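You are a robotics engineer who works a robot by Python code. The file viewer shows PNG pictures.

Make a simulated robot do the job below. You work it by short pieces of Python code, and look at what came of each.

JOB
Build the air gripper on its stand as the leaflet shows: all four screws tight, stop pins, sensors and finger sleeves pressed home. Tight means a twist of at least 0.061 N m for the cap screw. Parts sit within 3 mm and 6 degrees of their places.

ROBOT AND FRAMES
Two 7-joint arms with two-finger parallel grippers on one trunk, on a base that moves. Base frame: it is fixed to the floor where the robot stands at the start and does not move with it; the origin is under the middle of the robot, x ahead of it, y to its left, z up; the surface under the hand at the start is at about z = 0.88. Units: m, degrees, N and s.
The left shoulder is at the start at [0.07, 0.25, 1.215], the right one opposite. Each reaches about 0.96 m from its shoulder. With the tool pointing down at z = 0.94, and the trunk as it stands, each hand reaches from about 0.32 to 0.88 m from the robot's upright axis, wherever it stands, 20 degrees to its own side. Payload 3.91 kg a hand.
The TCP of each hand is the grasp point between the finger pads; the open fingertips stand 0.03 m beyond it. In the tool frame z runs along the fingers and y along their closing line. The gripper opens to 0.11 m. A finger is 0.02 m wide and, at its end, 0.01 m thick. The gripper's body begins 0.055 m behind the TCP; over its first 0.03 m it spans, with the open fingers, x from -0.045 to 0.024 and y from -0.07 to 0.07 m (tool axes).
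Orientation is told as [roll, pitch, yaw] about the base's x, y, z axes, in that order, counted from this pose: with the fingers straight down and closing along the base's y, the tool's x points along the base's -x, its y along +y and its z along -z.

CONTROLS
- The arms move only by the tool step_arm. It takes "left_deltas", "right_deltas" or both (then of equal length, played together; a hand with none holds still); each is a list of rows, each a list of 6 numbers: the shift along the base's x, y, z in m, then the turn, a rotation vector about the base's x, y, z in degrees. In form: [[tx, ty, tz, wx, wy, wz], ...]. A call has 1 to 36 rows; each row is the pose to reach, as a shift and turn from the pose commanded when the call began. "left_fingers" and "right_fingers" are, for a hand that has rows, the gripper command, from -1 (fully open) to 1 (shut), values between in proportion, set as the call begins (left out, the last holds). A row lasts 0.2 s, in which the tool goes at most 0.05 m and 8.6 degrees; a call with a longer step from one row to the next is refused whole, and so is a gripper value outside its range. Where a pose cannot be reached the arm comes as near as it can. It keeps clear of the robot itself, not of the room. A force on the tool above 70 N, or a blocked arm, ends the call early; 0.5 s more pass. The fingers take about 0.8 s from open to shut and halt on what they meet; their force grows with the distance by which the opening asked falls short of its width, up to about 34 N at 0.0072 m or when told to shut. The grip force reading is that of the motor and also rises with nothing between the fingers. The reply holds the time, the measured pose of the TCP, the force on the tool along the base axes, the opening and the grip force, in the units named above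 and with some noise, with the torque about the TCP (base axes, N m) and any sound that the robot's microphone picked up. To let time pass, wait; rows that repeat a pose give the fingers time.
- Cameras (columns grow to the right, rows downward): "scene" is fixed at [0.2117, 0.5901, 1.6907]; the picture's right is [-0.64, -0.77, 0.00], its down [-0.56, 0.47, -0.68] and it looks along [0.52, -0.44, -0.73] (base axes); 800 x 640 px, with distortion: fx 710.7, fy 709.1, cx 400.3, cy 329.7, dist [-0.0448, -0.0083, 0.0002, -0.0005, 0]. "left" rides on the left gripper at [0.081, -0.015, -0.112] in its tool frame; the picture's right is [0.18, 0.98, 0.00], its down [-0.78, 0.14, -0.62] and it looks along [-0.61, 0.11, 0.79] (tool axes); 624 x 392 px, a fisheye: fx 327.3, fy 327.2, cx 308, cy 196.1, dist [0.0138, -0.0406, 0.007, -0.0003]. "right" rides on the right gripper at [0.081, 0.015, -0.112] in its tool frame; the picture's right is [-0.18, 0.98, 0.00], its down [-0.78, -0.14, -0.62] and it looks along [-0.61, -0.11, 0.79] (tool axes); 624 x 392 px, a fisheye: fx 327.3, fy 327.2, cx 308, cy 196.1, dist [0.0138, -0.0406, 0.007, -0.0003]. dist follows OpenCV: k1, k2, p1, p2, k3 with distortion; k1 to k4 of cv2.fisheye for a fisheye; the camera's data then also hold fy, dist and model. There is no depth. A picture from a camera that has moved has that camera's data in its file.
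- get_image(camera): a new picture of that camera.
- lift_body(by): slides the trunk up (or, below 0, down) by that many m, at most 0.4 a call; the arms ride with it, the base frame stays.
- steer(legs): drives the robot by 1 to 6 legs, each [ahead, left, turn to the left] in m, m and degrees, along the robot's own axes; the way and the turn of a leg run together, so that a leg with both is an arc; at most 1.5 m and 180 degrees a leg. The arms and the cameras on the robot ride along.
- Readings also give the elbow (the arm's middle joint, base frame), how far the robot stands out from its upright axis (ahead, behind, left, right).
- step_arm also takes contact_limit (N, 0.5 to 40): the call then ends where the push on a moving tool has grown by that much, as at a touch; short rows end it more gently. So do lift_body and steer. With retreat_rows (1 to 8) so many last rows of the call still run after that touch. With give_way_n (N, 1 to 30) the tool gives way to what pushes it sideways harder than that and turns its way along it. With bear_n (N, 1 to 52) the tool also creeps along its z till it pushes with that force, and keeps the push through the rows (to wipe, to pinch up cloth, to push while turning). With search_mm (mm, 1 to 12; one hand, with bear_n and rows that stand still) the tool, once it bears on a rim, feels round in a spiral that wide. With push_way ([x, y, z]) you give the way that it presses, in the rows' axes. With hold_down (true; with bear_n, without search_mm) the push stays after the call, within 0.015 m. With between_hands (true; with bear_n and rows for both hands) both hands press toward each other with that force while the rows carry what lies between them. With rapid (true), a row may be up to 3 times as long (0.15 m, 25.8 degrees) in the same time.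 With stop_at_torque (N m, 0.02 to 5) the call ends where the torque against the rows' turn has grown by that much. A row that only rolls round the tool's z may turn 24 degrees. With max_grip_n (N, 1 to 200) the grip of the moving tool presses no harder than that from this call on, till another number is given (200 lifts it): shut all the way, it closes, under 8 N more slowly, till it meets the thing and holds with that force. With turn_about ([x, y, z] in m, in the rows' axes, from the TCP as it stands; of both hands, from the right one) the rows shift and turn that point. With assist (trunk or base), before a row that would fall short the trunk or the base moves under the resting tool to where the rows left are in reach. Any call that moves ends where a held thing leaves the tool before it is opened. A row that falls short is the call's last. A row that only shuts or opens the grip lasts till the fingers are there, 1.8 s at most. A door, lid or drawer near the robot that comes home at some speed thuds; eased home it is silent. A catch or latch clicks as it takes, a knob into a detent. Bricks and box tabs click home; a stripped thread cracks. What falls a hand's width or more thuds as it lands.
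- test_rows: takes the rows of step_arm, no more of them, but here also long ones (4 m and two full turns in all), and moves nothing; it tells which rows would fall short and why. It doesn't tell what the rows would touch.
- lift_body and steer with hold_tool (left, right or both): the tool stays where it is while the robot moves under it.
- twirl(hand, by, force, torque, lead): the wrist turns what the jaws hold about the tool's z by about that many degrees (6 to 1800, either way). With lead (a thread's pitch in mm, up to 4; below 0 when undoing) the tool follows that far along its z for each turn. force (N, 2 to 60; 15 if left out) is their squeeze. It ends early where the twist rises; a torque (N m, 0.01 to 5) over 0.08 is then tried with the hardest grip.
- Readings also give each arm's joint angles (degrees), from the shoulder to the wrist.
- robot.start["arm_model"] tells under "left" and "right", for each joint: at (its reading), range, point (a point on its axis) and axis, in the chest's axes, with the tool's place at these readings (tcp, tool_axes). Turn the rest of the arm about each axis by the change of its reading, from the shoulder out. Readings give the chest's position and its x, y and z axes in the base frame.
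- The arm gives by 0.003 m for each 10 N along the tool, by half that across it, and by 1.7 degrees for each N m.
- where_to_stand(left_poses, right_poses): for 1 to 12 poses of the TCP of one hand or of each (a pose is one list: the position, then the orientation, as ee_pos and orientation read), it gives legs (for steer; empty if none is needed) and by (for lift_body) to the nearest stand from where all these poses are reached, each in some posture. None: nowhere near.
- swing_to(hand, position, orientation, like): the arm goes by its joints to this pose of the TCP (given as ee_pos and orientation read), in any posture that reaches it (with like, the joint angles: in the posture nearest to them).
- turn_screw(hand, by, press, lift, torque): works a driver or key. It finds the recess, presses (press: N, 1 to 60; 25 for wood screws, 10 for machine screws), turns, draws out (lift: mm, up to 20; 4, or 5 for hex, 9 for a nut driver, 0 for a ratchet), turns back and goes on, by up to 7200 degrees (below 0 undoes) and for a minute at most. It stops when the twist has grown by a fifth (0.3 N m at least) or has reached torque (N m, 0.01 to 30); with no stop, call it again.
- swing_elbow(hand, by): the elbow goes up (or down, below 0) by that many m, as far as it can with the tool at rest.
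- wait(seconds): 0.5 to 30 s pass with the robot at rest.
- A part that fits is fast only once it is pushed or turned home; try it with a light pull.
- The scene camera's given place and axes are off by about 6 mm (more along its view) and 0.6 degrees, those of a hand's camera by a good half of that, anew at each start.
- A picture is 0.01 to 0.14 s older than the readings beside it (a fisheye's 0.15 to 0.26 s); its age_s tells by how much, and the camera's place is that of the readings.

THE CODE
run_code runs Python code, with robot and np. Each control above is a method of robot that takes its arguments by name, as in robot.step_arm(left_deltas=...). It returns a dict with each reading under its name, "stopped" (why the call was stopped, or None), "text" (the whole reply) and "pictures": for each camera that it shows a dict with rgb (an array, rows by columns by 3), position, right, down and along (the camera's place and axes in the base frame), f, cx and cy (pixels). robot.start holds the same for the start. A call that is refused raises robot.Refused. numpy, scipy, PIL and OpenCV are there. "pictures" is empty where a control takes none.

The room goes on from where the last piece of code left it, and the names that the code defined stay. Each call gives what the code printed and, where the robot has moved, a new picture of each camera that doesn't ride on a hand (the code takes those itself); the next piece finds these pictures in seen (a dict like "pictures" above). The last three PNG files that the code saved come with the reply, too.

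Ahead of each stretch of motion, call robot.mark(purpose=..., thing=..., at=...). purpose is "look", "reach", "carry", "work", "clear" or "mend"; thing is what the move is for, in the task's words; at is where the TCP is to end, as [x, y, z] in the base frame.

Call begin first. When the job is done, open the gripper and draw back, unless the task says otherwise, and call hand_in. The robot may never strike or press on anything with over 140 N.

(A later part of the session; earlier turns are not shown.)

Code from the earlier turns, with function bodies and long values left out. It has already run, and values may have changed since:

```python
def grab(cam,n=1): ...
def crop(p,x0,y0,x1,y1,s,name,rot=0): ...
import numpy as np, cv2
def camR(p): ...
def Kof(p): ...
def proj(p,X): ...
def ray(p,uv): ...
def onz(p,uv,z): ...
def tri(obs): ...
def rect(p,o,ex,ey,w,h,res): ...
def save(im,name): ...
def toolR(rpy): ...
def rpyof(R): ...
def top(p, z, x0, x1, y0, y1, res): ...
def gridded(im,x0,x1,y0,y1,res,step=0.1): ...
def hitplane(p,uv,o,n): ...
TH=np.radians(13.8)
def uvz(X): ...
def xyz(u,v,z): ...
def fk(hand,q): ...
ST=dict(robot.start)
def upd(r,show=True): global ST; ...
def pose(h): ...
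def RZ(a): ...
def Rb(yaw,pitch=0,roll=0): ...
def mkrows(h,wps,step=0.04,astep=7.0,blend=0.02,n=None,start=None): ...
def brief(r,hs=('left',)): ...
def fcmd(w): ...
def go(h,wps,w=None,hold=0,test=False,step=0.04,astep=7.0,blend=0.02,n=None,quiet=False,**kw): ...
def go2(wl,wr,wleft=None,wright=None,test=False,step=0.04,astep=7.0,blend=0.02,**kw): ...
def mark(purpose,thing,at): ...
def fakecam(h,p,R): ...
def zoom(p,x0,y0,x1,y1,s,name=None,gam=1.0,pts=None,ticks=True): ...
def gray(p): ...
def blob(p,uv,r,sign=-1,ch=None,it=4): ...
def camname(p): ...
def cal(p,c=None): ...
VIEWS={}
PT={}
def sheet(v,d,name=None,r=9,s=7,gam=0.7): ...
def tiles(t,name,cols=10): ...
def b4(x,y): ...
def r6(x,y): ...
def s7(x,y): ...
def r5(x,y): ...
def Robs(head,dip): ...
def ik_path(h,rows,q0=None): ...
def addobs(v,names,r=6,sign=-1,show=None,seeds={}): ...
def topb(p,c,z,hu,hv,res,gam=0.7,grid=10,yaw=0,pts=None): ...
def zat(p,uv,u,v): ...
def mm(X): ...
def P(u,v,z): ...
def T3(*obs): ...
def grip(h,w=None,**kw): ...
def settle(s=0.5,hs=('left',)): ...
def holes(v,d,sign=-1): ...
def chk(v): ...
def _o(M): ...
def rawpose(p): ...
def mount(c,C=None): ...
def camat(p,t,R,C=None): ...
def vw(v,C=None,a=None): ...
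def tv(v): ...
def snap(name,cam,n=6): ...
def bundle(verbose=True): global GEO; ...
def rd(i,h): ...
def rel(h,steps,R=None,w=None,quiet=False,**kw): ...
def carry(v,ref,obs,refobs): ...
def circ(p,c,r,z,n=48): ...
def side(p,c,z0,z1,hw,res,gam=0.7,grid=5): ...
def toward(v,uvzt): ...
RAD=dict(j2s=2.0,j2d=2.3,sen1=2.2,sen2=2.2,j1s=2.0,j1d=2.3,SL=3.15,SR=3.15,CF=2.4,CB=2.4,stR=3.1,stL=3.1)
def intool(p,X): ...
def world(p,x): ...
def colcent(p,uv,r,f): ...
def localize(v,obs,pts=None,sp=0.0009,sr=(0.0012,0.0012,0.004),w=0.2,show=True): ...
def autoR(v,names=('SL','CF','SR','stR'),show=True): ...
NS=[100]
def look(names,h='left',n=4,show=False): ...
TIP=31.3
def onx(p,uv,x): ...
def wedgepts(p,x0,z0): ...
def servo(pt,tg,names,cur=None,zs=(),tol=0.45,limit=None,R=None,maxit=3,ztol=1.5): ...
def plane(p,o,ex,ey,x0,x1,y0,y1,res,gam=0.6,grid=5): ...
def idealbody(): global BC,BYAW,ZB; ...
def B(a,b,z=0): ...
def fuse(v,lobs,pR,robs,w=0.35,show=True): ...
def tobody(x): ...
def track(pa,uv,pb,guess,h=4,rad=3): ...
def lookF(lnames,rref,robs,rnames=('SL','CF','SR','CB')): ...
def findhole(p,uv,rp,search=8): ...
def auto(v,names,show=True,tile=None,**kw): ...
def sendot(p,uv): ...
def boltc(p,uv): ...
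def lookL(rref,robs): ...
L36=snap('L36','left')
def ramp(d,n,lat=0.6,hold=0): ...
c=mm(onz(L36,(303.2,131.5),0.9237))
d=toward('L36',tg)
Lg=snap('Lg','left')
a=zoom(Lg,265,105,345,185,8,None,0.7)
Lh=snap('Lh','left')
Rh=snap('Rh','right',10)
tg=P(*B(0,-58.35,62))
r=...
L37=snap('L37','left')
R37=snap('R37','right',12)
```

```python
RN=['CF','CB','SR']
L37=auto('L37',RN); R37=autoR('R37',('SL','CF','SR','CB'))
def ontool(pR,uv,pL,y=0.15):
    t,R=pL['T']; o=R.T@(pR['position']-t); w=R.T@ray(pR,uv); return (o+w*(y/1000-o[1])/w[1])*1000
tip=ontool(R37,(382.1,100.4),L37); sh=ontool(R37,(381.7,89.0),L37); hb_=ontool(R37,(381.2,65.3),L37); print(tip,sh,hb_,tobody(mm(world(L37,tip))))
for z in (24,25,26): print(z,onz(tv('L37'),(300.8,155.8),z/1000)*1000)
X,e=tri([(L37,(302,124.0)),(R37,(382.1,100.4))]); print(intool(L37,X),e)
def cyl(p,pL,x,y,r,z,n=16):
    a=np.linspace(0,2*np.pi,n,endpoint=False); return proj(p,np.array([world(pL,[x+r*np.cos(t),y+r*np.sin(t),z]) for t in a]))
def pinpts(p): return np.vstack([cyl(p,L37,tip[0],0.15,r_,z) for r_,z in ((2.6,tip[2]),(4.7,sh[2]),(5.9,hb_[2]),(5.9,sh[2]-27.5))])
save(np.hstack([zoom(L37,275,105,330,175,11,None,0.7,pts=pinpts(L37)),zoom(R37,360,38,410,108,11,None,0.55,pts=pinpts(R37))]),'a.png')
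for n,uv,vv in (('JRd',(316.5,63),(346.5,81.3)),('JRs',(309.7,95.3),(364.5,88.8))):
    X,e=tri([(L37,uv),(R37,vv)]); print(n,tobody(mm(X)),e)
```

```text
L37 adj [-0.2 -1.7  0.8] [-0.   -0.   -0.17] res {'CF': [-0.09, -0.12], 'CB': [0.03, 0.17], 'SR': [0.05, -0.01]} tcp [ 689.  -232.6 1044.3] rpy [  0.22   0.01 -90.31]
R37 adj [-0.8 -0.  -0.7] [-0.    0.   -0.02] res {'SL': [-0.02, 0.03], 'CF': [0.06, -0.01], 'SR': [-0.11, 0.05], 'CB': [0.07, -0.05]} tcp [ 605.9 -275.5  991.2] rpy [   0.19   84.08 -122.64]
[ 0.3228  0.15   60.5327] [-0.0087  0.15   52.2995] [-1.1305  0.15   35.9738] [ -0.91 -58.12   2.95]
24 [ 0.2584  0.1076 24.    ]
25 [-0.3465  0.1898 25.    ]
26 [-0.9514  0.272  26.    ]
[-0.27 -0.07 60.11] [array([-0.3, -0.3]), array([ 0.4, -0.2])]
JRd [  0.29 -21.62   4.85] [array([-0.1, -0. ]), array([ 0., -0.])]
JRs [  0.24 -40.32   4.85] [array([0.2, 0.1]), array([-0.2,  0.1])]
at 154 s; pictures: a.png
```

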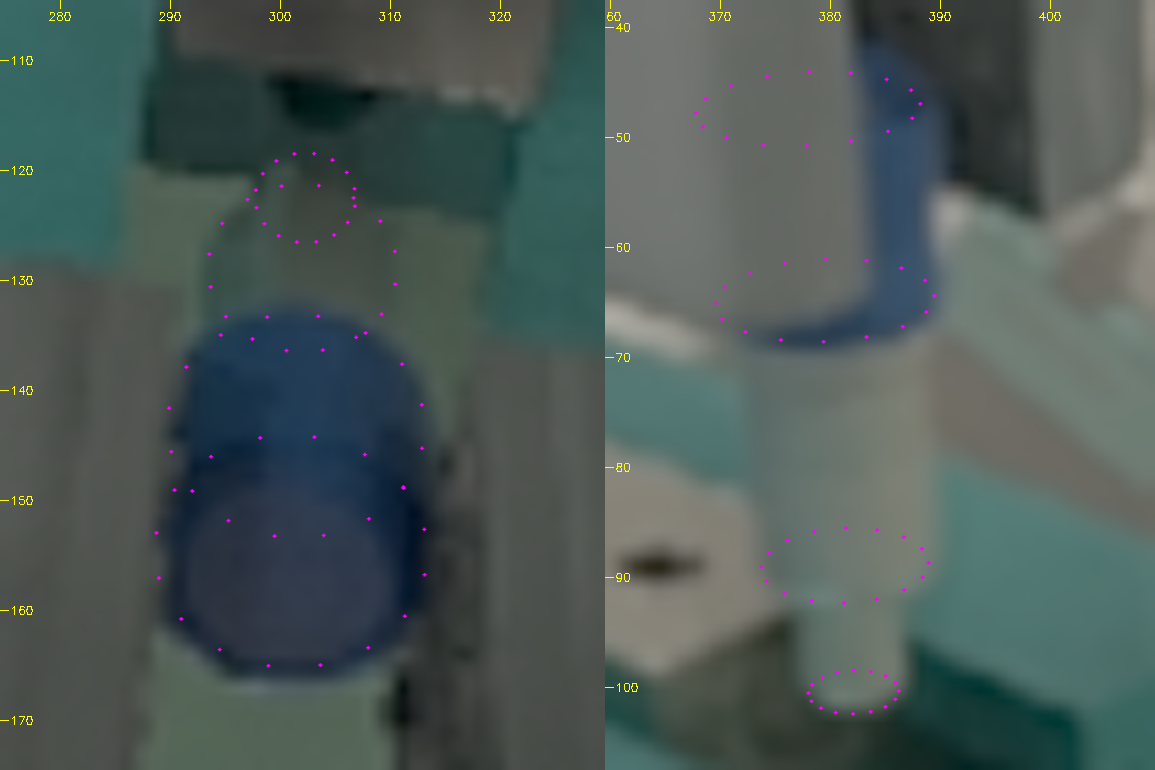

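```python
def servo(pt,tg,names,cur=None,zs=(),tol=0.45,limit=None,R=None,maxit=3,ztol=1.5,lookf=None):
    lk=lookf or (lambda: look(names)); p=cur or lk()
    for i in range(len(zs)+maxit-1):
        c=mm(world(p,pt)); z=zs[min(i,len(zs)-1)]; d=np.array([tg[0]-c[0],tg[1]-c[1],z-c[2]])
        if i>=len(zs) and np.abs(d[:2]).max()<tol and abs(d[2])<ztol: break
        n=int(np.clip(np.ceil(abs(d[2])/4.0),1,8)); rows=ramp(d,n,lat=0.4,hold=2)
        kw={} if limit is None else dict(contact_limit=limit)
        r=rel('left',rows,R=R if i==0 else None,quiet=True,**kw); p=lk()
        print(' step',d.round(1),'->',mm(world(p,pt)),'err',(mm(world(p,pt))[:2]-np.array(tg[:2])).round(1),rpyof(RZ(-np.degrees(TH))@p['T'][1]).round(2),'F',r.get('left_mean force'),r['stopped'] or '')
        if r['stopped'] or r['left_ft_force'][2]>2.5: break
    return p
tip=np.array([-0.1,0.1,60.4]); H=B(0,-58.35,-14.3)
p=servo(tip,H[:2],RN,L37,zs=(H[2]+2.5,),R=Rb(-89.95),tol=0.4)
R38=snap('R38','right',12); R38=autoR('R38',('SL','CF','SR','CB'))
zoom(R38,360,85,410,135,18,'b.png',0.5,pts=np.vstack([cyl(R38,p,tip[0],tip[1],2.6,tip[2]),cyl(R38,p,tip[0],tip[1],4.7,52.3),circ(R38,H,3.1,H[2],12)]))
```

```text
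step [  0.9   0.2 -14.9] -> [ 690.3 -231.1  968.2] err [-0.   1.4] [ -0.14  -0.12 -89.72] F [-0.48, -0.12, 0.19] 
 step [ 0.  -1.4  0.8] -> [ 690.5 -231.8  969.1] err [0.2 0.7] [ -0.1   -0.08 -89.77] F [-0.03, 0.08, -0.17] 
 step [-0.2 -0.7 -0.1] -> [ 689.8 -232.9  969.5] err [-0.5 -0.4] [ -0.22  -0.22 -89.82] F [-0.81, -0.26, -0.29] 
R38 adj [-0.8  0.3 -0.7] [-0.    0.   -0.01] res {'SL': [0.08, 0.05], 'CF': [-0.05, -0.11], 'SR': [-0.04, 0.09]} tcp [ 605.8 -275.3  991.2] rpy [   0.11   84.09 -122.72]
at 157 s; pictures: scene, b.png
```

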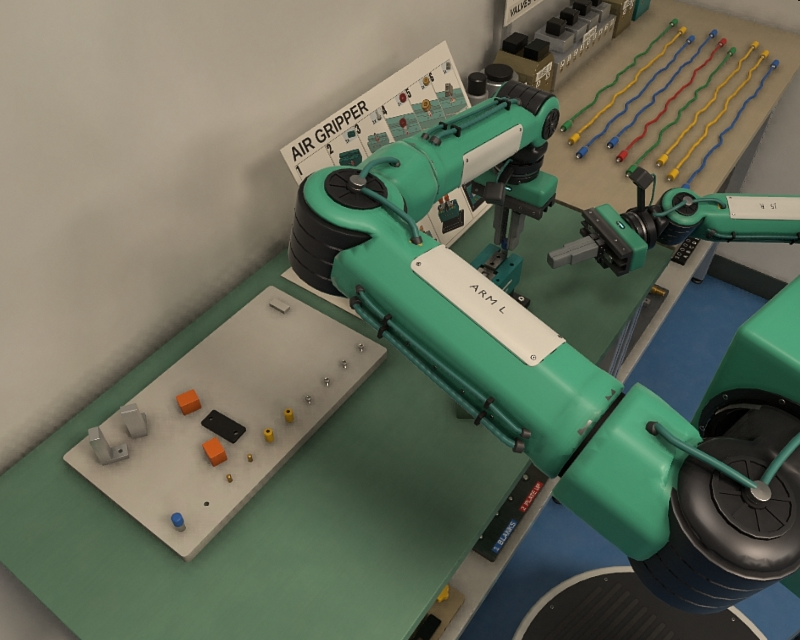

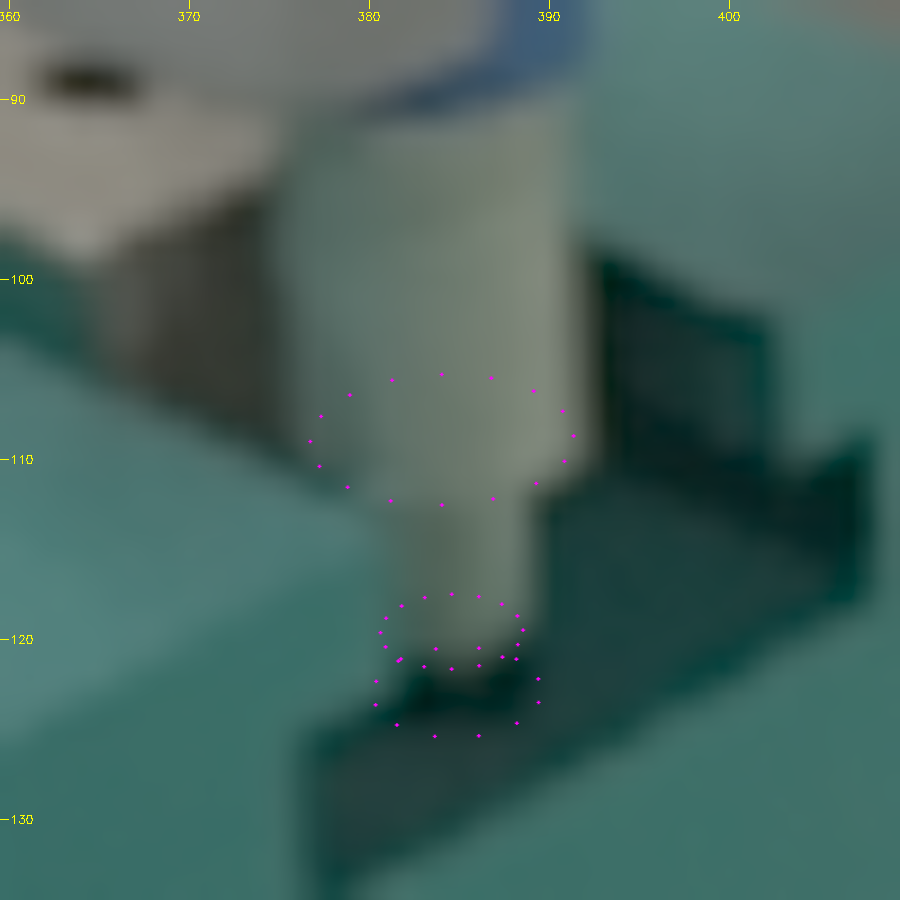

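```python
r=rel('left',[(0.4,0.2,-z) for z in (1.5,3,4.5,6,7.5,9,10.5,12,13)],contact_limit=6)
p=look(RN); print(tobody(mm(world(p,tip))))
```

```text
t=159.0 stopped=stopped in row 7 (left hand): the force on the tool changed by as much as was asked; the commanded pose now lies on the row's line, as far along as the tool got
 left: uvz=[ 0.6925 -0.2334  1.0256] rpy_b=[ -0.1  -0.1 -89.5] F=[-0.6, 0.4, 0.9] mean=None T=[0.05, 0.04, 0.02] w=0.0116 g=33.9 q=[99.5, 9.1, -100.6, 88.8, 99.7, -81.0, 2.3]
  >> left joints allow a turn about the tool's z of: [170.0, -200.0]
  >> stopped in row 7 (left hand): the force on the tool changed by as much as was asked; the commanded pose now lies on the row's line, as far along as the tool got
[  0.09 -59.02 -16.25]
at 159 s; pictures: scene
```

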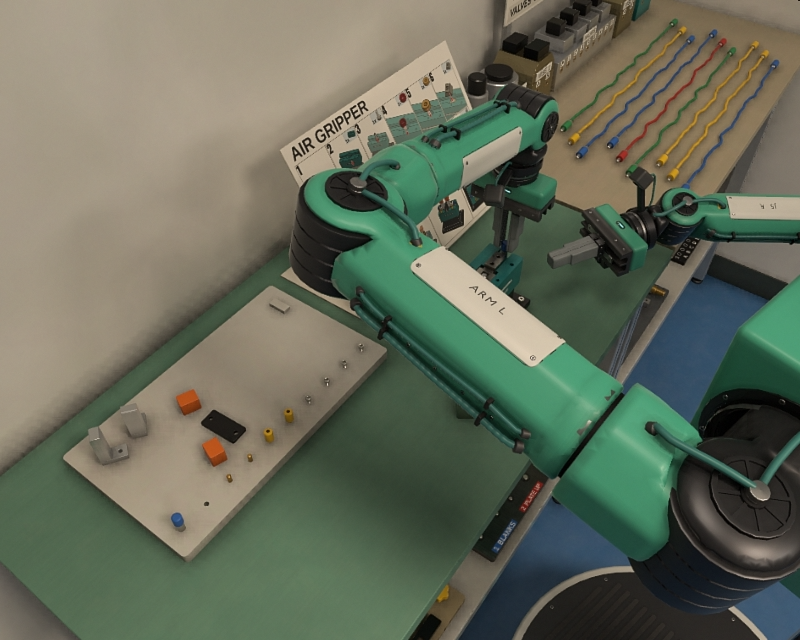

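```python
mark('work','stop pin',P(*B(0,-58.35,38)))
r=rel('left',[(0,0.5,0)]*10,bear_n=25)
p=look(RN); print(tobody(mm(world(p,tip))))
R39=snap('R39','right',12); R39=autoR('R39',('SL','CF','SR'))
save(np.hstack([zoom(R39,360,65,410,135,11,None,0.5,pts=np.vstack([circ(R39,H,5,H[2],16)])),zoom(p,275,105,330,175,11,None,0.7,pts=cyl(p,p,-0.3,0.1,5.9,24.5))]),'b.png')
```

```text
t=161.3 stopped=None
 left: uvz=[ 0.6904 -0.2349  1.0162] rpy_b=[  0.   -0.4 -89.6] F=[0.2, 0.0, 23.0] mean=[-0.37, 0.21, 19.77] T=[0.16, 0.09, 0.0] w=0.0116 g=33.4 q=[98.5, 9.1, -100.8, 88.6, 98.7, -80.5, 2.1]
  >> left joints allow a turn about the tool's z of: [170.0, -170.0]
  >> heard: snap
[  0.09 -59.32 -24.35]
R39 adj [-1.1 -0.  -0.7] [0.   0.   0.02] res {'SL': [0.02, -0.04], 'CF': [-0.07, 0.0], 'SR': [0.02, 0.06]} tcp [ 605.2 -274.6  991.4] rpy [   0.3    84.08 -122.49]
at 161 s; pictures: scene, b.png
```

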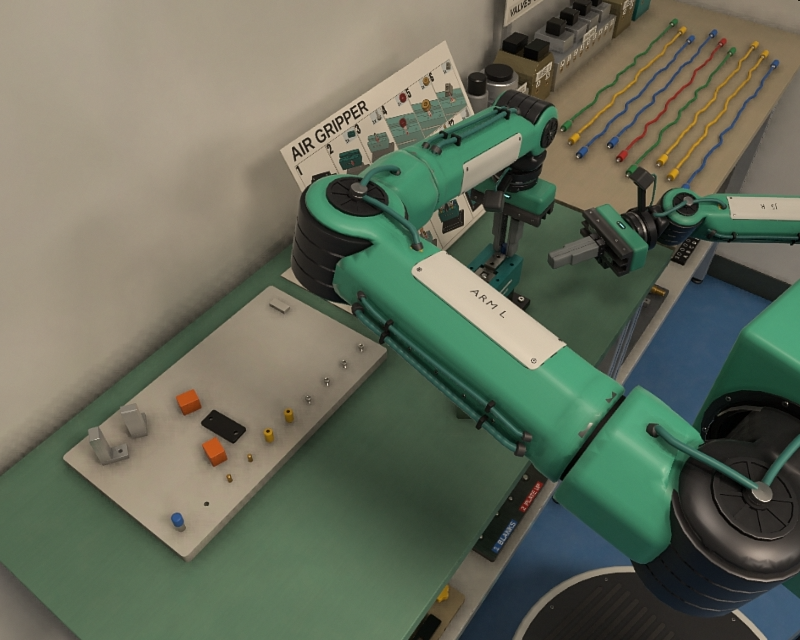

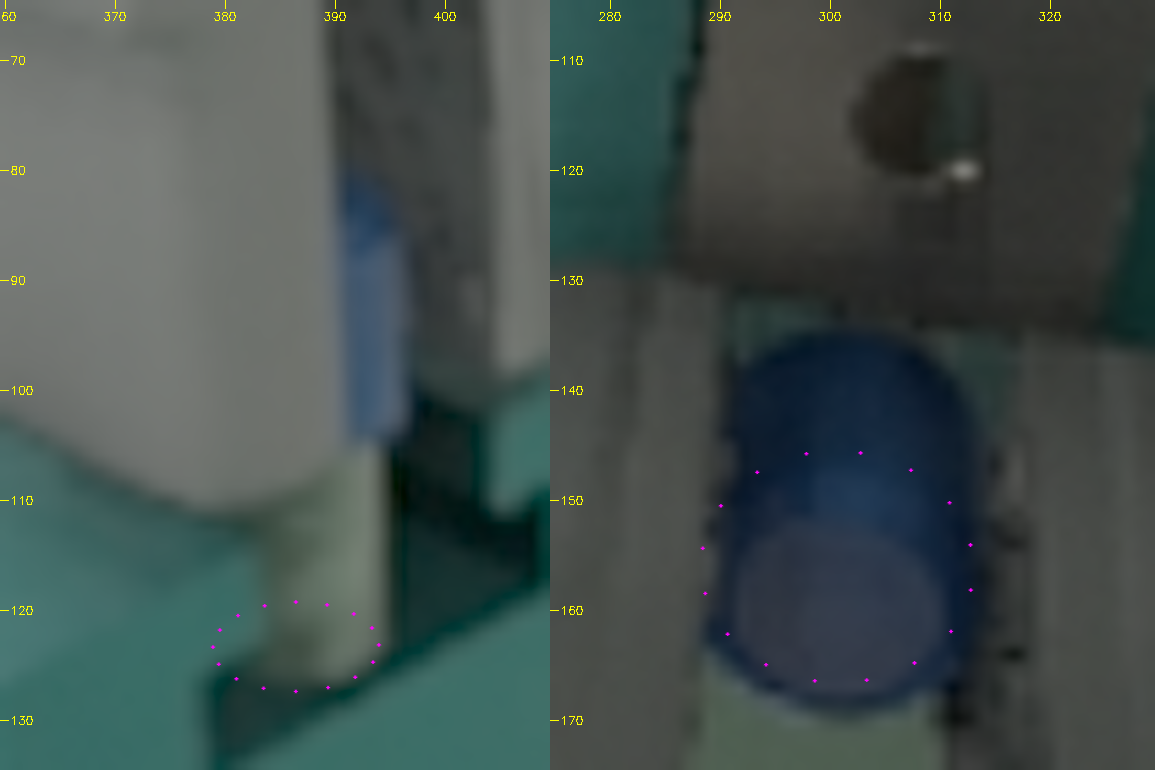

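```python
r=settle()
def pullcheck(target=-3.5,maxmm=11):
    tot=0; f=ST.get('left_mean force',ST['left_ft_force'])[2]; z0=None
    for i in range(5):
        dz=float(np.clip((f-target)*0.27,0.8,6.0)); tot+=dz
        r=rel('left',[(0,0,dz*0.6),(0,0,dz),(0,0,dz),(0,0,dz)],quiet=True); f=r['left_mean force'][2]
        print('  up',round(dz,1),'Fz',f,'z',mm(pose('left')[0])[2],[l for l in r['text'].split('\n') if l.startswith('heard')])
        if f<target+1 or tot>maxmm: break
    return f
f=pullcheck()
R40=snap('R40','right',8); zoom(R40,360,65,410,135,11,'b.png',0.5)
```

```text
t=161.8 stopped=None
 left: uvz=[ 0.6904 -0.2349  1.0162] rpy_b=[  0.   -0.4 -89.6] F=[-1.1, -0.4, 24.6] mean=[-1.19, 0.3, 23.43] T=[0.1, 0.06, 0.0] w=0.0116 g=33.8 q=[98.5, 9.1, -100.8, 88.6, 98.7, -80.5, 2.2]
  up 6.0 Fz 10.0 z 1016.2 []
  up 3.6 Fz 3.86 z 1016.2 []
  up 2.0 Fz -0.33 z 1016.2 []
at 165 s; pictures: scene, b.png
```

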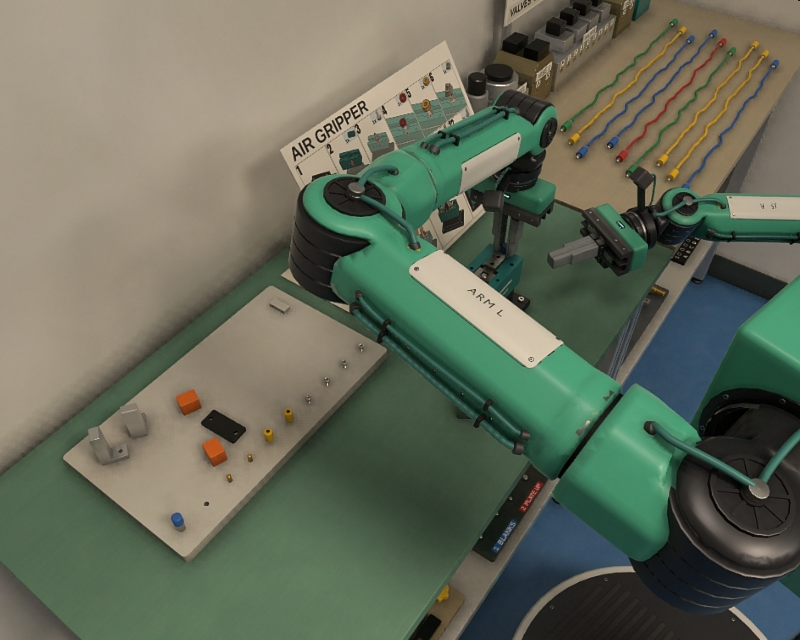

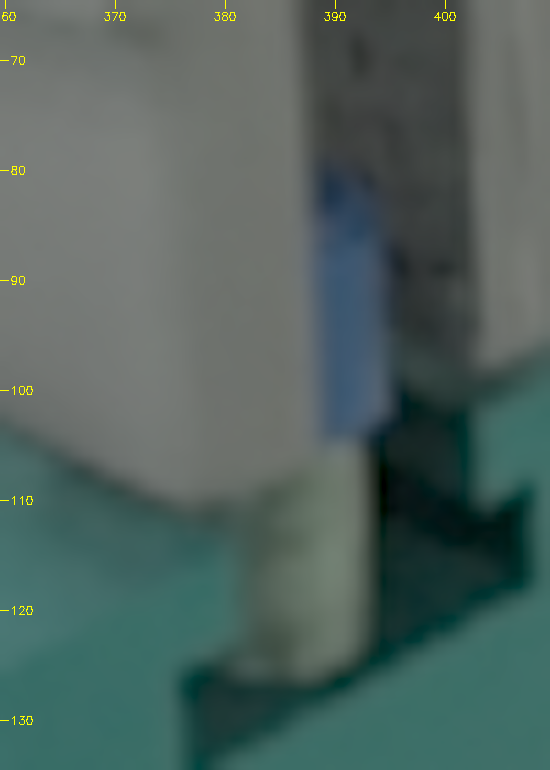

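```python
r=rel('left',[(0,0,1.2),(0,0,2.1),(0,0,2.1),(0,0,2.1)])
R41=snap('R41','right',8); zoom(R41,360,65,410,135,11,'b.png',0.5)
if r['left_mean force'][2]<-2.2:
    mark('clear','stop pin',P(*B(0,-58.35,60)))
    r=rel('left',[(0,0,-1.6),(0,0,-1.6),(0,0,0)],w=0.028,quiet=True)
    tg=P(793.8,353.8,971)
    mark('reach','stop pin',tg)
    r=go('left',[(P(690.5,-233,1058),None),(P(745,60,1050),None),(P(791,340,1005),Rb(-90)),(tg,None)],hold=2,step=0.045)
    L42=snap('L42','left'); zoom(L42,260,85,345,160,9,'a.png',0.8)
    R42=snap('R42','right',10); zoom(R42,260,40,430,140,8,'c.png',0.6)
```

```text
t=165.4 stopped=None
 left: uvz=[ 0.6905 -0.2348  1.0164] rpy_b=[ -0.3  -0.2 -89.7] F=[1.2, -1.4, -7.1] mean=[0.46, -1.9, -5.64] T=[-0.1, -0.06, 0.03] w=0.0116 g=34.1 q=[98.6, 9.4, -100.5, 89.2, 98.7, -80.6, 2.6]
  >> left joints allow a turn about the tool's z of: [170.0, -200.0]
t=170.8 stopped=None
 left: uvz=[0.7951 0.3535 0.9704] rpy_b=[  0.    0.3 -90.4] F=[-0.1, 0.4, 0.2] mean=[0.03, 0.21, -0.27] T=[0.04, 0.01, 0.02] w=0.0282 g=0.0 q=[100.9, 78.2, -109.3, 98.8, 90.6, -81.1, -56.2]
  >> left joints allow a turn about the tool's z of: [110.0, -220.0]
at 171 s; pictures: scene, b.png, a.png, c.png
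```

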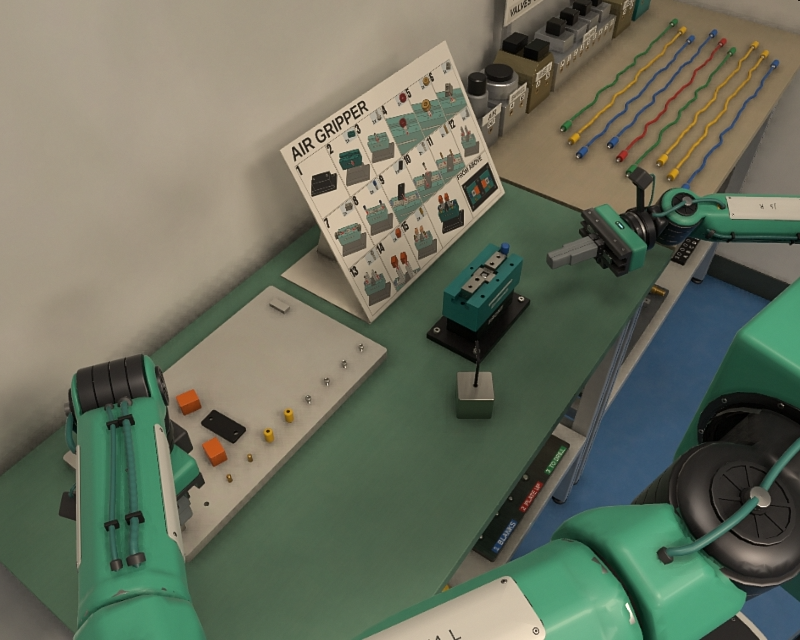

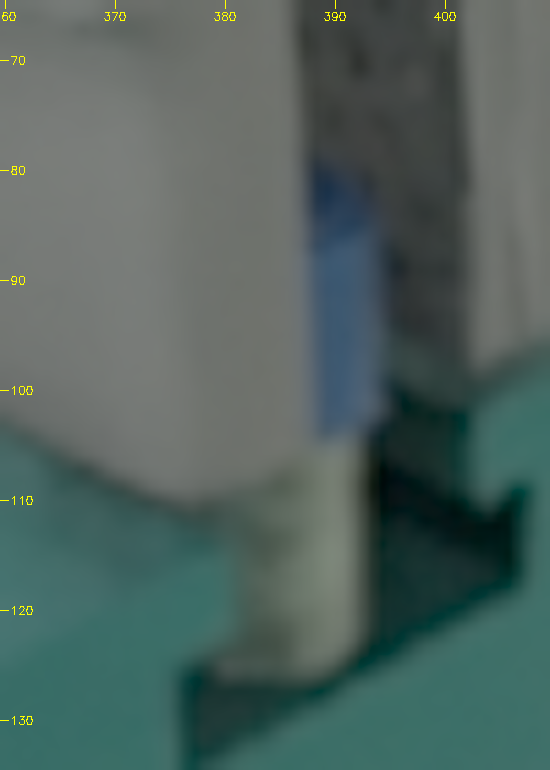

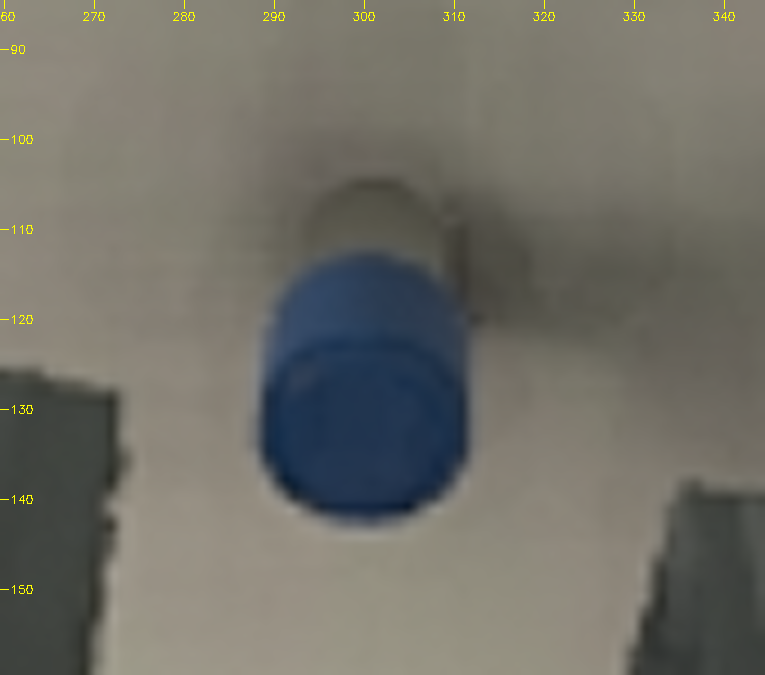

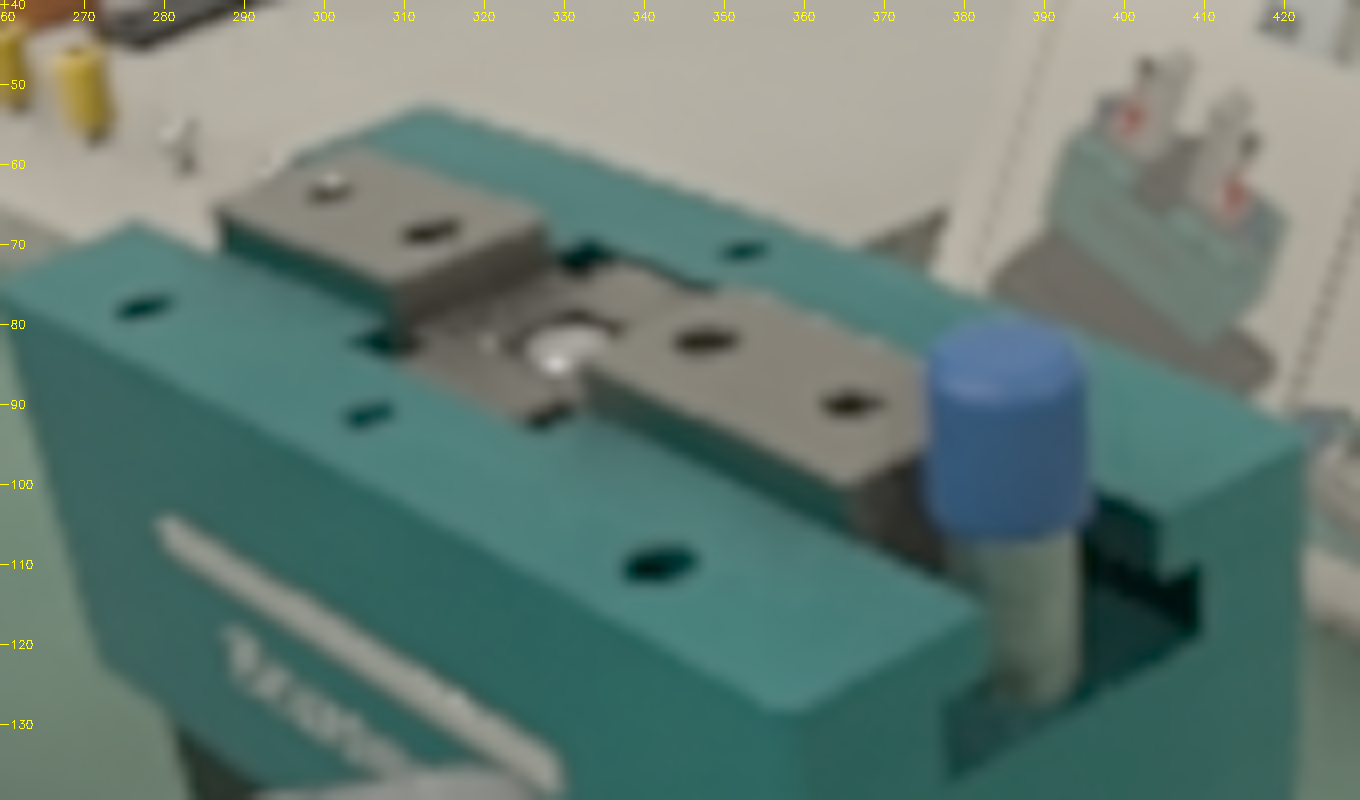

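```python
c=mm(onz(L42,(300,132.2),0.9225)); tg=np.array([c[0],c[1],947.0]); d=toward('L42',tg); print(c,d)
r=rel('left',ramp(d,4),R=Rb(-90),quiet=True)
r=grip('left')
assert 0.011<r['left_width']<0.0145
tg=P(*B(0,58.35,60))
mark('carry','stop pin',tg)
r=rel('left',[(0,0,z) for z in (2,6,12)],contact_limit=15,quiet=True); assert not r['stopped']
r=go('left',[(P(793.8,353,1000),None),(P(740,100,1066),None),(P(693,-104,1068),Rb(-89.95)),(P(690.7,-115.5,1056),None),(tg,None)],hold=2,step=0.045)
L43=snap('L43','left'); R43=snap('R43','right',12)
zoom(L43,200,0,420,250,4.5,'a.png',0.7); zoom(R43,260,5,330,85,13,'b.png',0.55)
```

```text
[794.3 354.4 922.5] [ -0.9   0.9 -22.8]
t=172.6 stopped=None
 left: uvz=[0.7937 0.354  0.9481] rpy_b=[  0.2  -0.2 -89.6] F=[-0.4, 1.0, -0.5] mean=[0.05, 0.13, 0.22] T=[0.02, -0.02, -0.03] w=0.0114 g=34.1 q=[98.4, 78.1, -109.8, 98.5, 89.9, -77.8, -55.9]
  >> left joints allow a turn about the tool's z of: [110.0, -220.0]
t=177.6 stopped=None
 left: uvz=[ 0.6877 -0.1175  1.0405] rpy_b=[ -0.2   0.2 -90.1] F=[-0.5, -0.2, 0.4] mean=[-0.2, -0.14, -0.1] T=[0.02, 0.0, -0.02] w=0.0114 g=34.3 q=[101.5, 25.8, -100.4, 105.4, 98.7, -82.3, 1.8]
  >> left joints allow a turn about the tool's z of: [170.0, -170.0]
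at 178 s; pictures: scene, a.png, b.png
```

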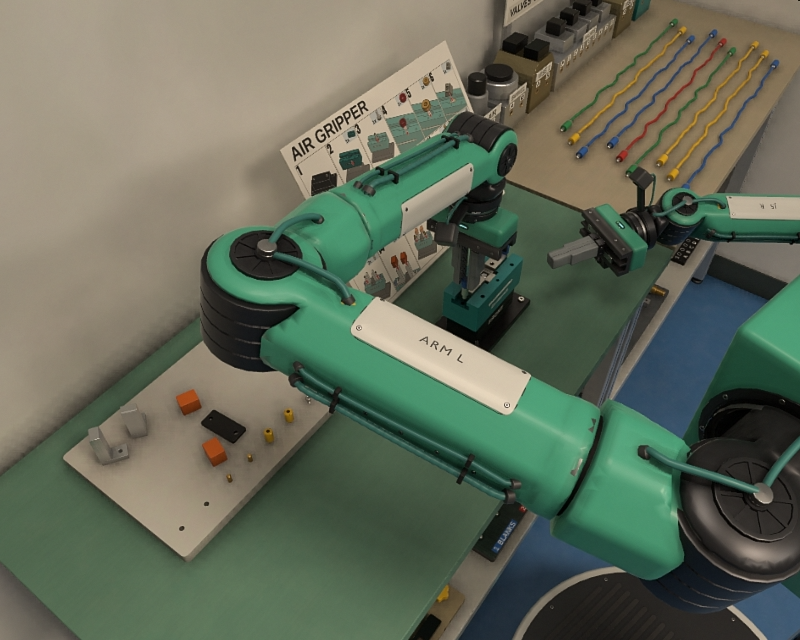

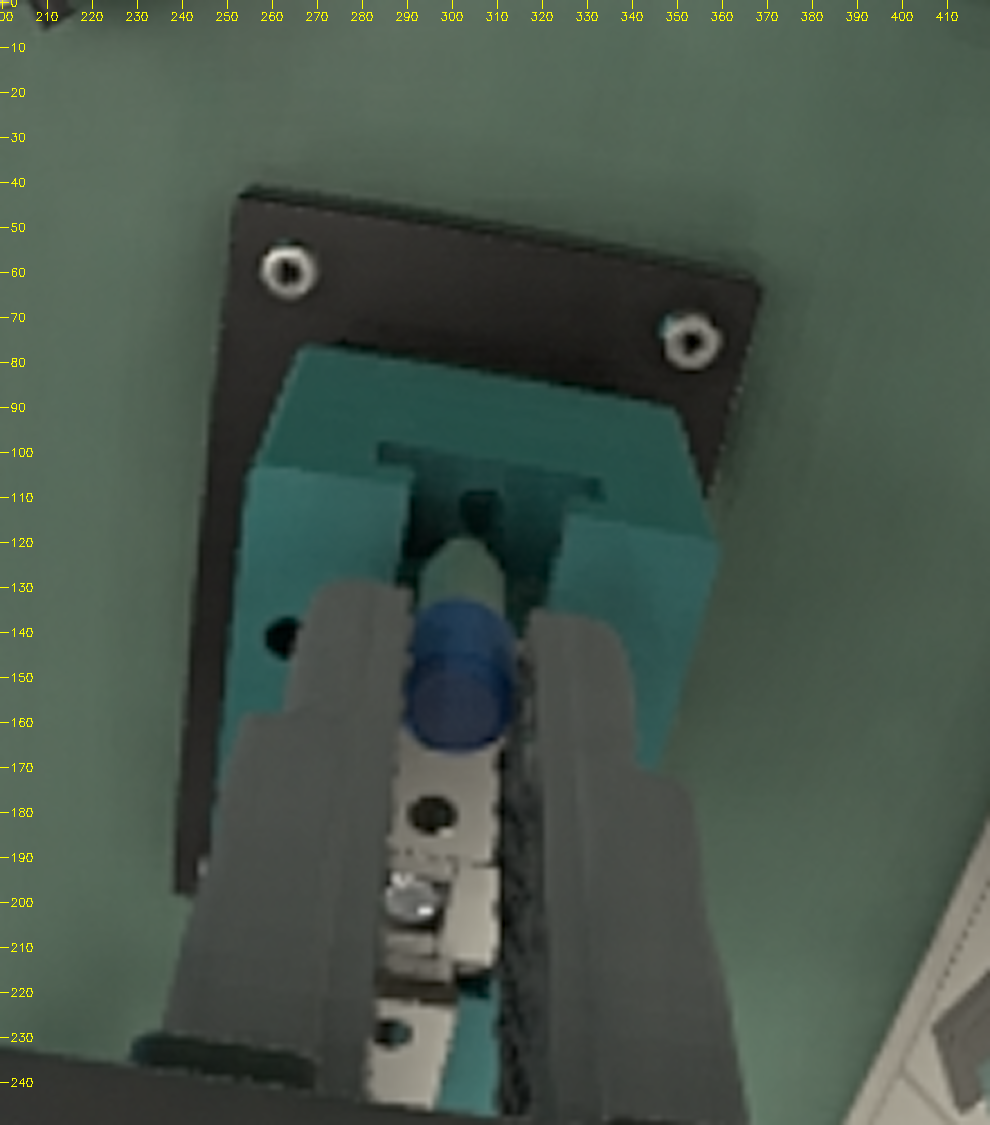

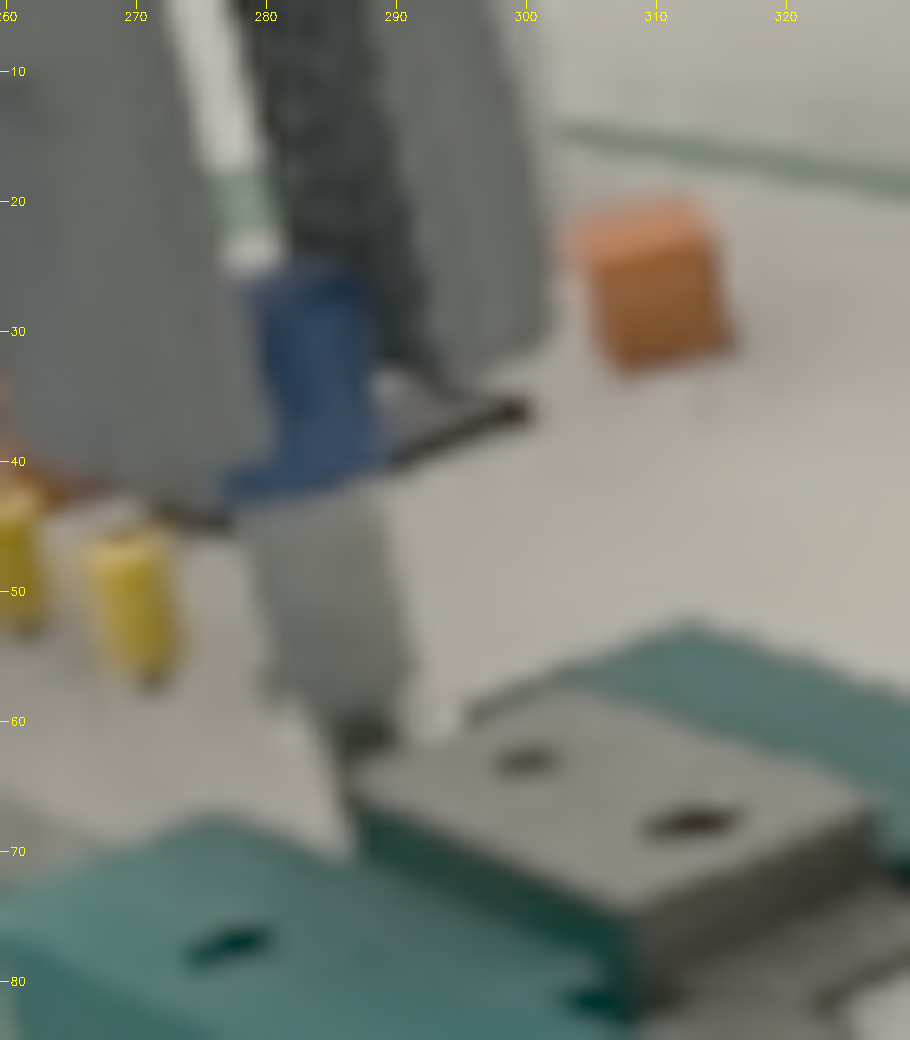

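```python
R43=autoR('R43',('SL','CF','SR','CB'))
PT['JRd']=P(*B(0.29,-21.62,4.85)); PT['JRs']=P(*B(0.24,-40.35,4.85)); RAD.update(JRd=3.1,JRs=2.5,JLd=3.1,JLs=2.5)
o={n:boltc(L43,proj(L43,PT[n])) for n in ('boltFL','boltBL')}; o['stL']=blob(L43,(306,113),6.5)
L43=localize('L43',o)
jl=blob(L43,(295.5,180.5),7); X,e=tri([(L43,jl),(R43,blob(R43,(312.8,67.8),5))]); print('JLd',tobody(mm(X)),e); print('JRd',tobody(mm(onz(L43,blob(L43,(286,229),5.5),PT['JRd'][2]))))
PT['JLd']=P(*B(*tobody(mm(X))[:2],4.85))
sh=ontool(R43,(285.5,56.6),L43,0.5); hb_=ontool(R43,(282.7,40.0),L43,0.5); print(sh,hb_)
X,e=tri([(L43,(302.8,123.3)),(R43,(286.8,63))]); print(intool(L43,X),e)
tip=np.array([0.1,0.45,60.4])
def pinpts(p): return np.vstack([cyl(p,L43,tip[0],tip[1],r_,z) for r_,z in ((2.6,60.4),(4.9,52.3),(5.9,36),(5.9,24.5))])
save(np.hstack([zoom(L43,275,105,330,175,11,None,0.7,pts=np.vstack([pinpts(L43),[o['stL']]])),zoom(R43,260,10,310,80,11,None,0.55,pts=pinpts(R43))]),'a.png')
print(tobody(mm(world(L43,tip))))
```

```text
R43 adj [-1.3 -0.1 -0.6] [ 0.   -0.   -0.04] res {'SL': [-0.07, 0.02], 'CF': [0.12, 0.01], 'SR': [-0.19, 0.1], 'CB': [0.14, -0.12]} tcp [ 606.  -275.5  991.4] rpy [  -0.59   84.04 -123.38]
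L43 adj [ 0.8  1.  -0.1] [-0.06 -0.02 -0.07] res {'boltFL': [-0.24, 0.13], 'boltBL': [0.25, 0.37], 'stL': [0.02, -0.52]} tcp [ 688.6 -116.  1040.5] rpy [ -0.15   0.19 -89.95]
JLd [ 0.49 19.59  1.45] [array([-0.2, -0.2]), array([ 0.2, -0.1])]
JRd [ -0.31 -20.02   4.85]
[ 1.8782  0.5    51.9312] [-0.0374  0.5    35.517 ]
[ 1.2   0.2  57.94] [array([-0.3, -0.2]), array([ 0.2, -0.1])]
[-1.71 58.48 -0.75]
at 178 s; pictures: a.png
```

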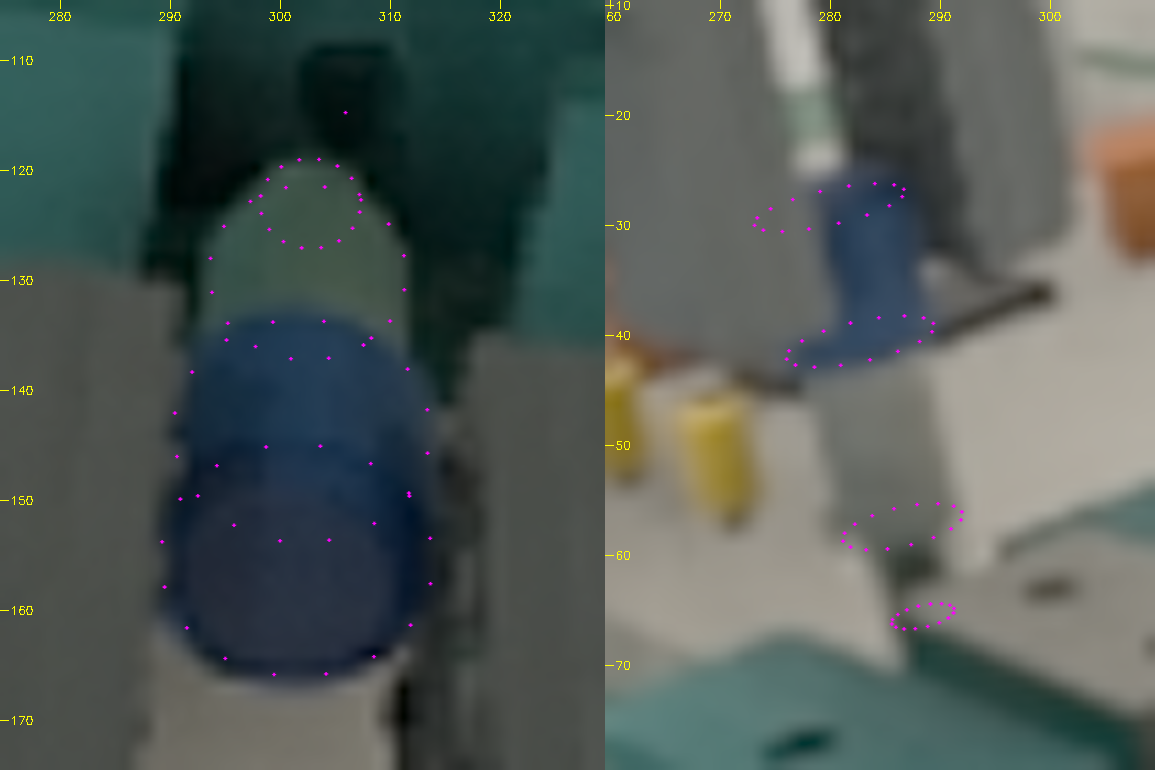

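```python
o['stL']=np.array([306.2,112.9]); L43=localize('L43',o)
X,e=tri([(L43,jl),(R43,(312.8,67.8))]); print('JLd',jl,tobody(mm(X)),e); print('JRd',tobody(mm(onz(L43,blob(L43,(286,229),5.5),PT['JRd'][2]))))
PT['JLd']=P(*B(*tobody(mm(onz(L43,jl,PT['JRd'][2])))[:2],4.85)); print(tobody(mm(PT['JLd'])),tobody(mm(world(L43,tip))))
print(ontool(R43,(285.5,56.6),L43,0.5))
def lookB(extra=('JLd',)):
    NS[0]+=1; v=f'L{NS[0]}'; p=snap(v,'left',4); o={n:boltc(p,proj(p,PT[n])) for n in ('boltFL','boltBL')}; p=localize(v,o,show=False)
    for n in extra:
        uv=proj(p,PT[n]); rp=RAD[n]/1000/np.linalg.norm(PT[n]-p['position'])*327; u2=blob(p,uv,rp*1.3+1.5)
        if np.abs(u2-uv).max()<2.5: o[n]=u2
    VIEWS[v]['obs']=o
    return localize(v,o,show=False)
H=B(0,58.35,-14.3); tip=np.array([0.4,0.4,60.4])
p=servo(tip,H[:2],None,L43,zs=(H[2]+2.5,),R=Rb(-90.05),tol=0.45,lookf=lookB,maxit=2)
zoom(p,275,95,335,175,12,'a.png',0.5,pts=np.vstack([cyl(p,p,tip[0],tip[1],2.6,60.4),circ(p,H,3.1,H[2],12)])); print(VIEWS[f'L{NS[0]}']['obs'])
```

```text
L43 adj [0.8 0.7 1.3] [ 0.07 -0.03 -0.1 ] res {'boltFL': [0.06, -0.21], 'boltBL': [0.09, -0.11], 'stL': [-0.09, 0.26]} tcp [ 688.5 -116.3 1041.9] rpy [ -0.15   0.31 -89.99]
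JLd [295.445  180.5135] [ 0.28 20.88  4.95] [array([0., 0.]), array([-0.,  0.])]
JRd [ -0.41 -21.42   4.85]
[ 0.28 20.88  4.85] [-1.81 58.38  0.65]
[ 1.8557  0.5    53.2997]
 step [  1.9  -0.3 -12.5] -> [ 691.8 -114.8  968.8] err [1.2 1. ] [  0.07  -0.09 -89.98] F [-0.06, -0.1, -0.46] 
 step [-1.2 -1.   0.2] -> [ 690.6 -115.3  969.2] err [-0.   0.5] [  0.16  -0.1  -89.96] F [0.17, 0.67, 0.15] 
{'boltFL': array([258.8859,  63.4278]), 'boltBL': array([352.3554,  79.2691])}
at 180 s; pictures: scene, a.png
```

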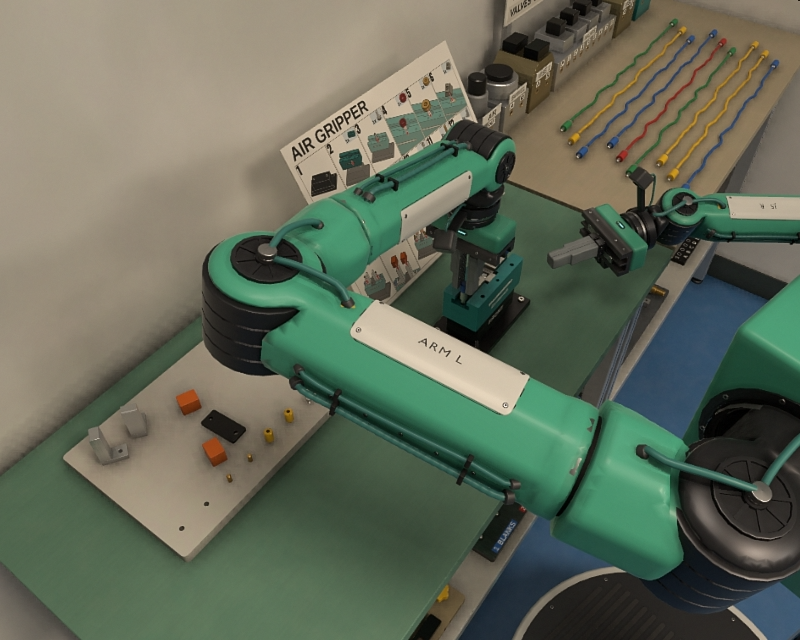

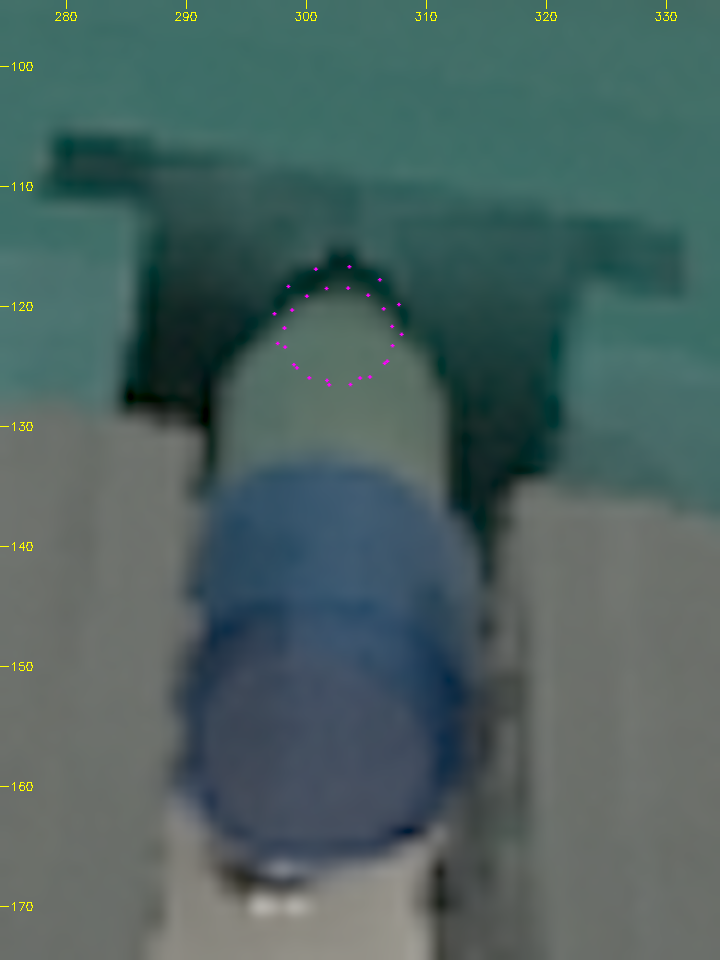

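```python
r=rel('left',[(0,-0.1,-z) for z in (1.5,3,4.5,6,7.5,9,10.5,12)],contact_limit=6)
p=lookB(); c=tobody(mm(world(p,tip))); print(c)
if c[2]<-15.3:
    mark('work','stop pin',P(*B(0,58.35,38)))
    r=rel('left',[(0,0,0)]*9,bear_n=25)
    p=lookB(); print(tobody(mm(world(p,tip))))
R44=snap('R44','right',8); R44=autoR('R44',('CF','SR','CB'))
save(np.hstack([zoom(R44,265,20,325,90,11,None,0.5,pts=circ(R44,H,5.9,H[2]+27.8,16)),zoom(p,275,105,330,175,11,None,0.7,pts=circ(p,H,5.9,H[2]+27.8,16))]),'b.png')
```

```text
t=181.3 stopped=stopped in row 6 (left hand): the force on the tool changed by as much as was asked; the commanded pose now lies on the row's line, as far along as the tool got
 left: uvz=[ 0.6908 -0.1163  1.0246] rpy_b=[  0.   -0.1 -89.9] F=[-1.0, 0.4, -1.6] mean=None T=[0.03, 0.05, 0.01] w=0.0114 g=33.9 q=[100.0, 25.7, -101.0, 105.1, 96.9, -81.3, 1.9]
  >> left joints allow a turn about the tool's z of: [170.0, -170.0]
  >> stopped in row 6 (left hand): the force on the tool changed by as much as was asked; the commanded pose now lies on the row's line, as far along as the tool got
[  0.39  58.58 -15.95]
t=183.3 stopped=None
 left: uvz=[ 0.6905 -0.1183  1.0167] rpy_b=[  0.4  -0.4 -90. ] F=[-1.2, 1.6, 25.4] mean=[-0.94, 1.18, 17.21] T=[0.08, 0.08, 0.01] w=0.0114 g=33.6 q=[99.1, 25.7, -101.2, 105.0, 95.7, -80.5, 1.9]
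  >> left joints allow a turn about the tool's z of: [170.0, -170.0]
  >> heard: snap
[  0.79  57.99 -23.55]
R44 adj [-0.1 -0.5 -0.1] [-0.   -0.01 -0.11] res {'CF': [0.05, 0.13], 'SR': [-0.24, 0.03], 'CB': [0.25, -0.17]} tcp [ 605.  -274.9  991.7] rpy [   0.39   84.03 -122.52]
at 183 s; pictures: scene, b.png
```

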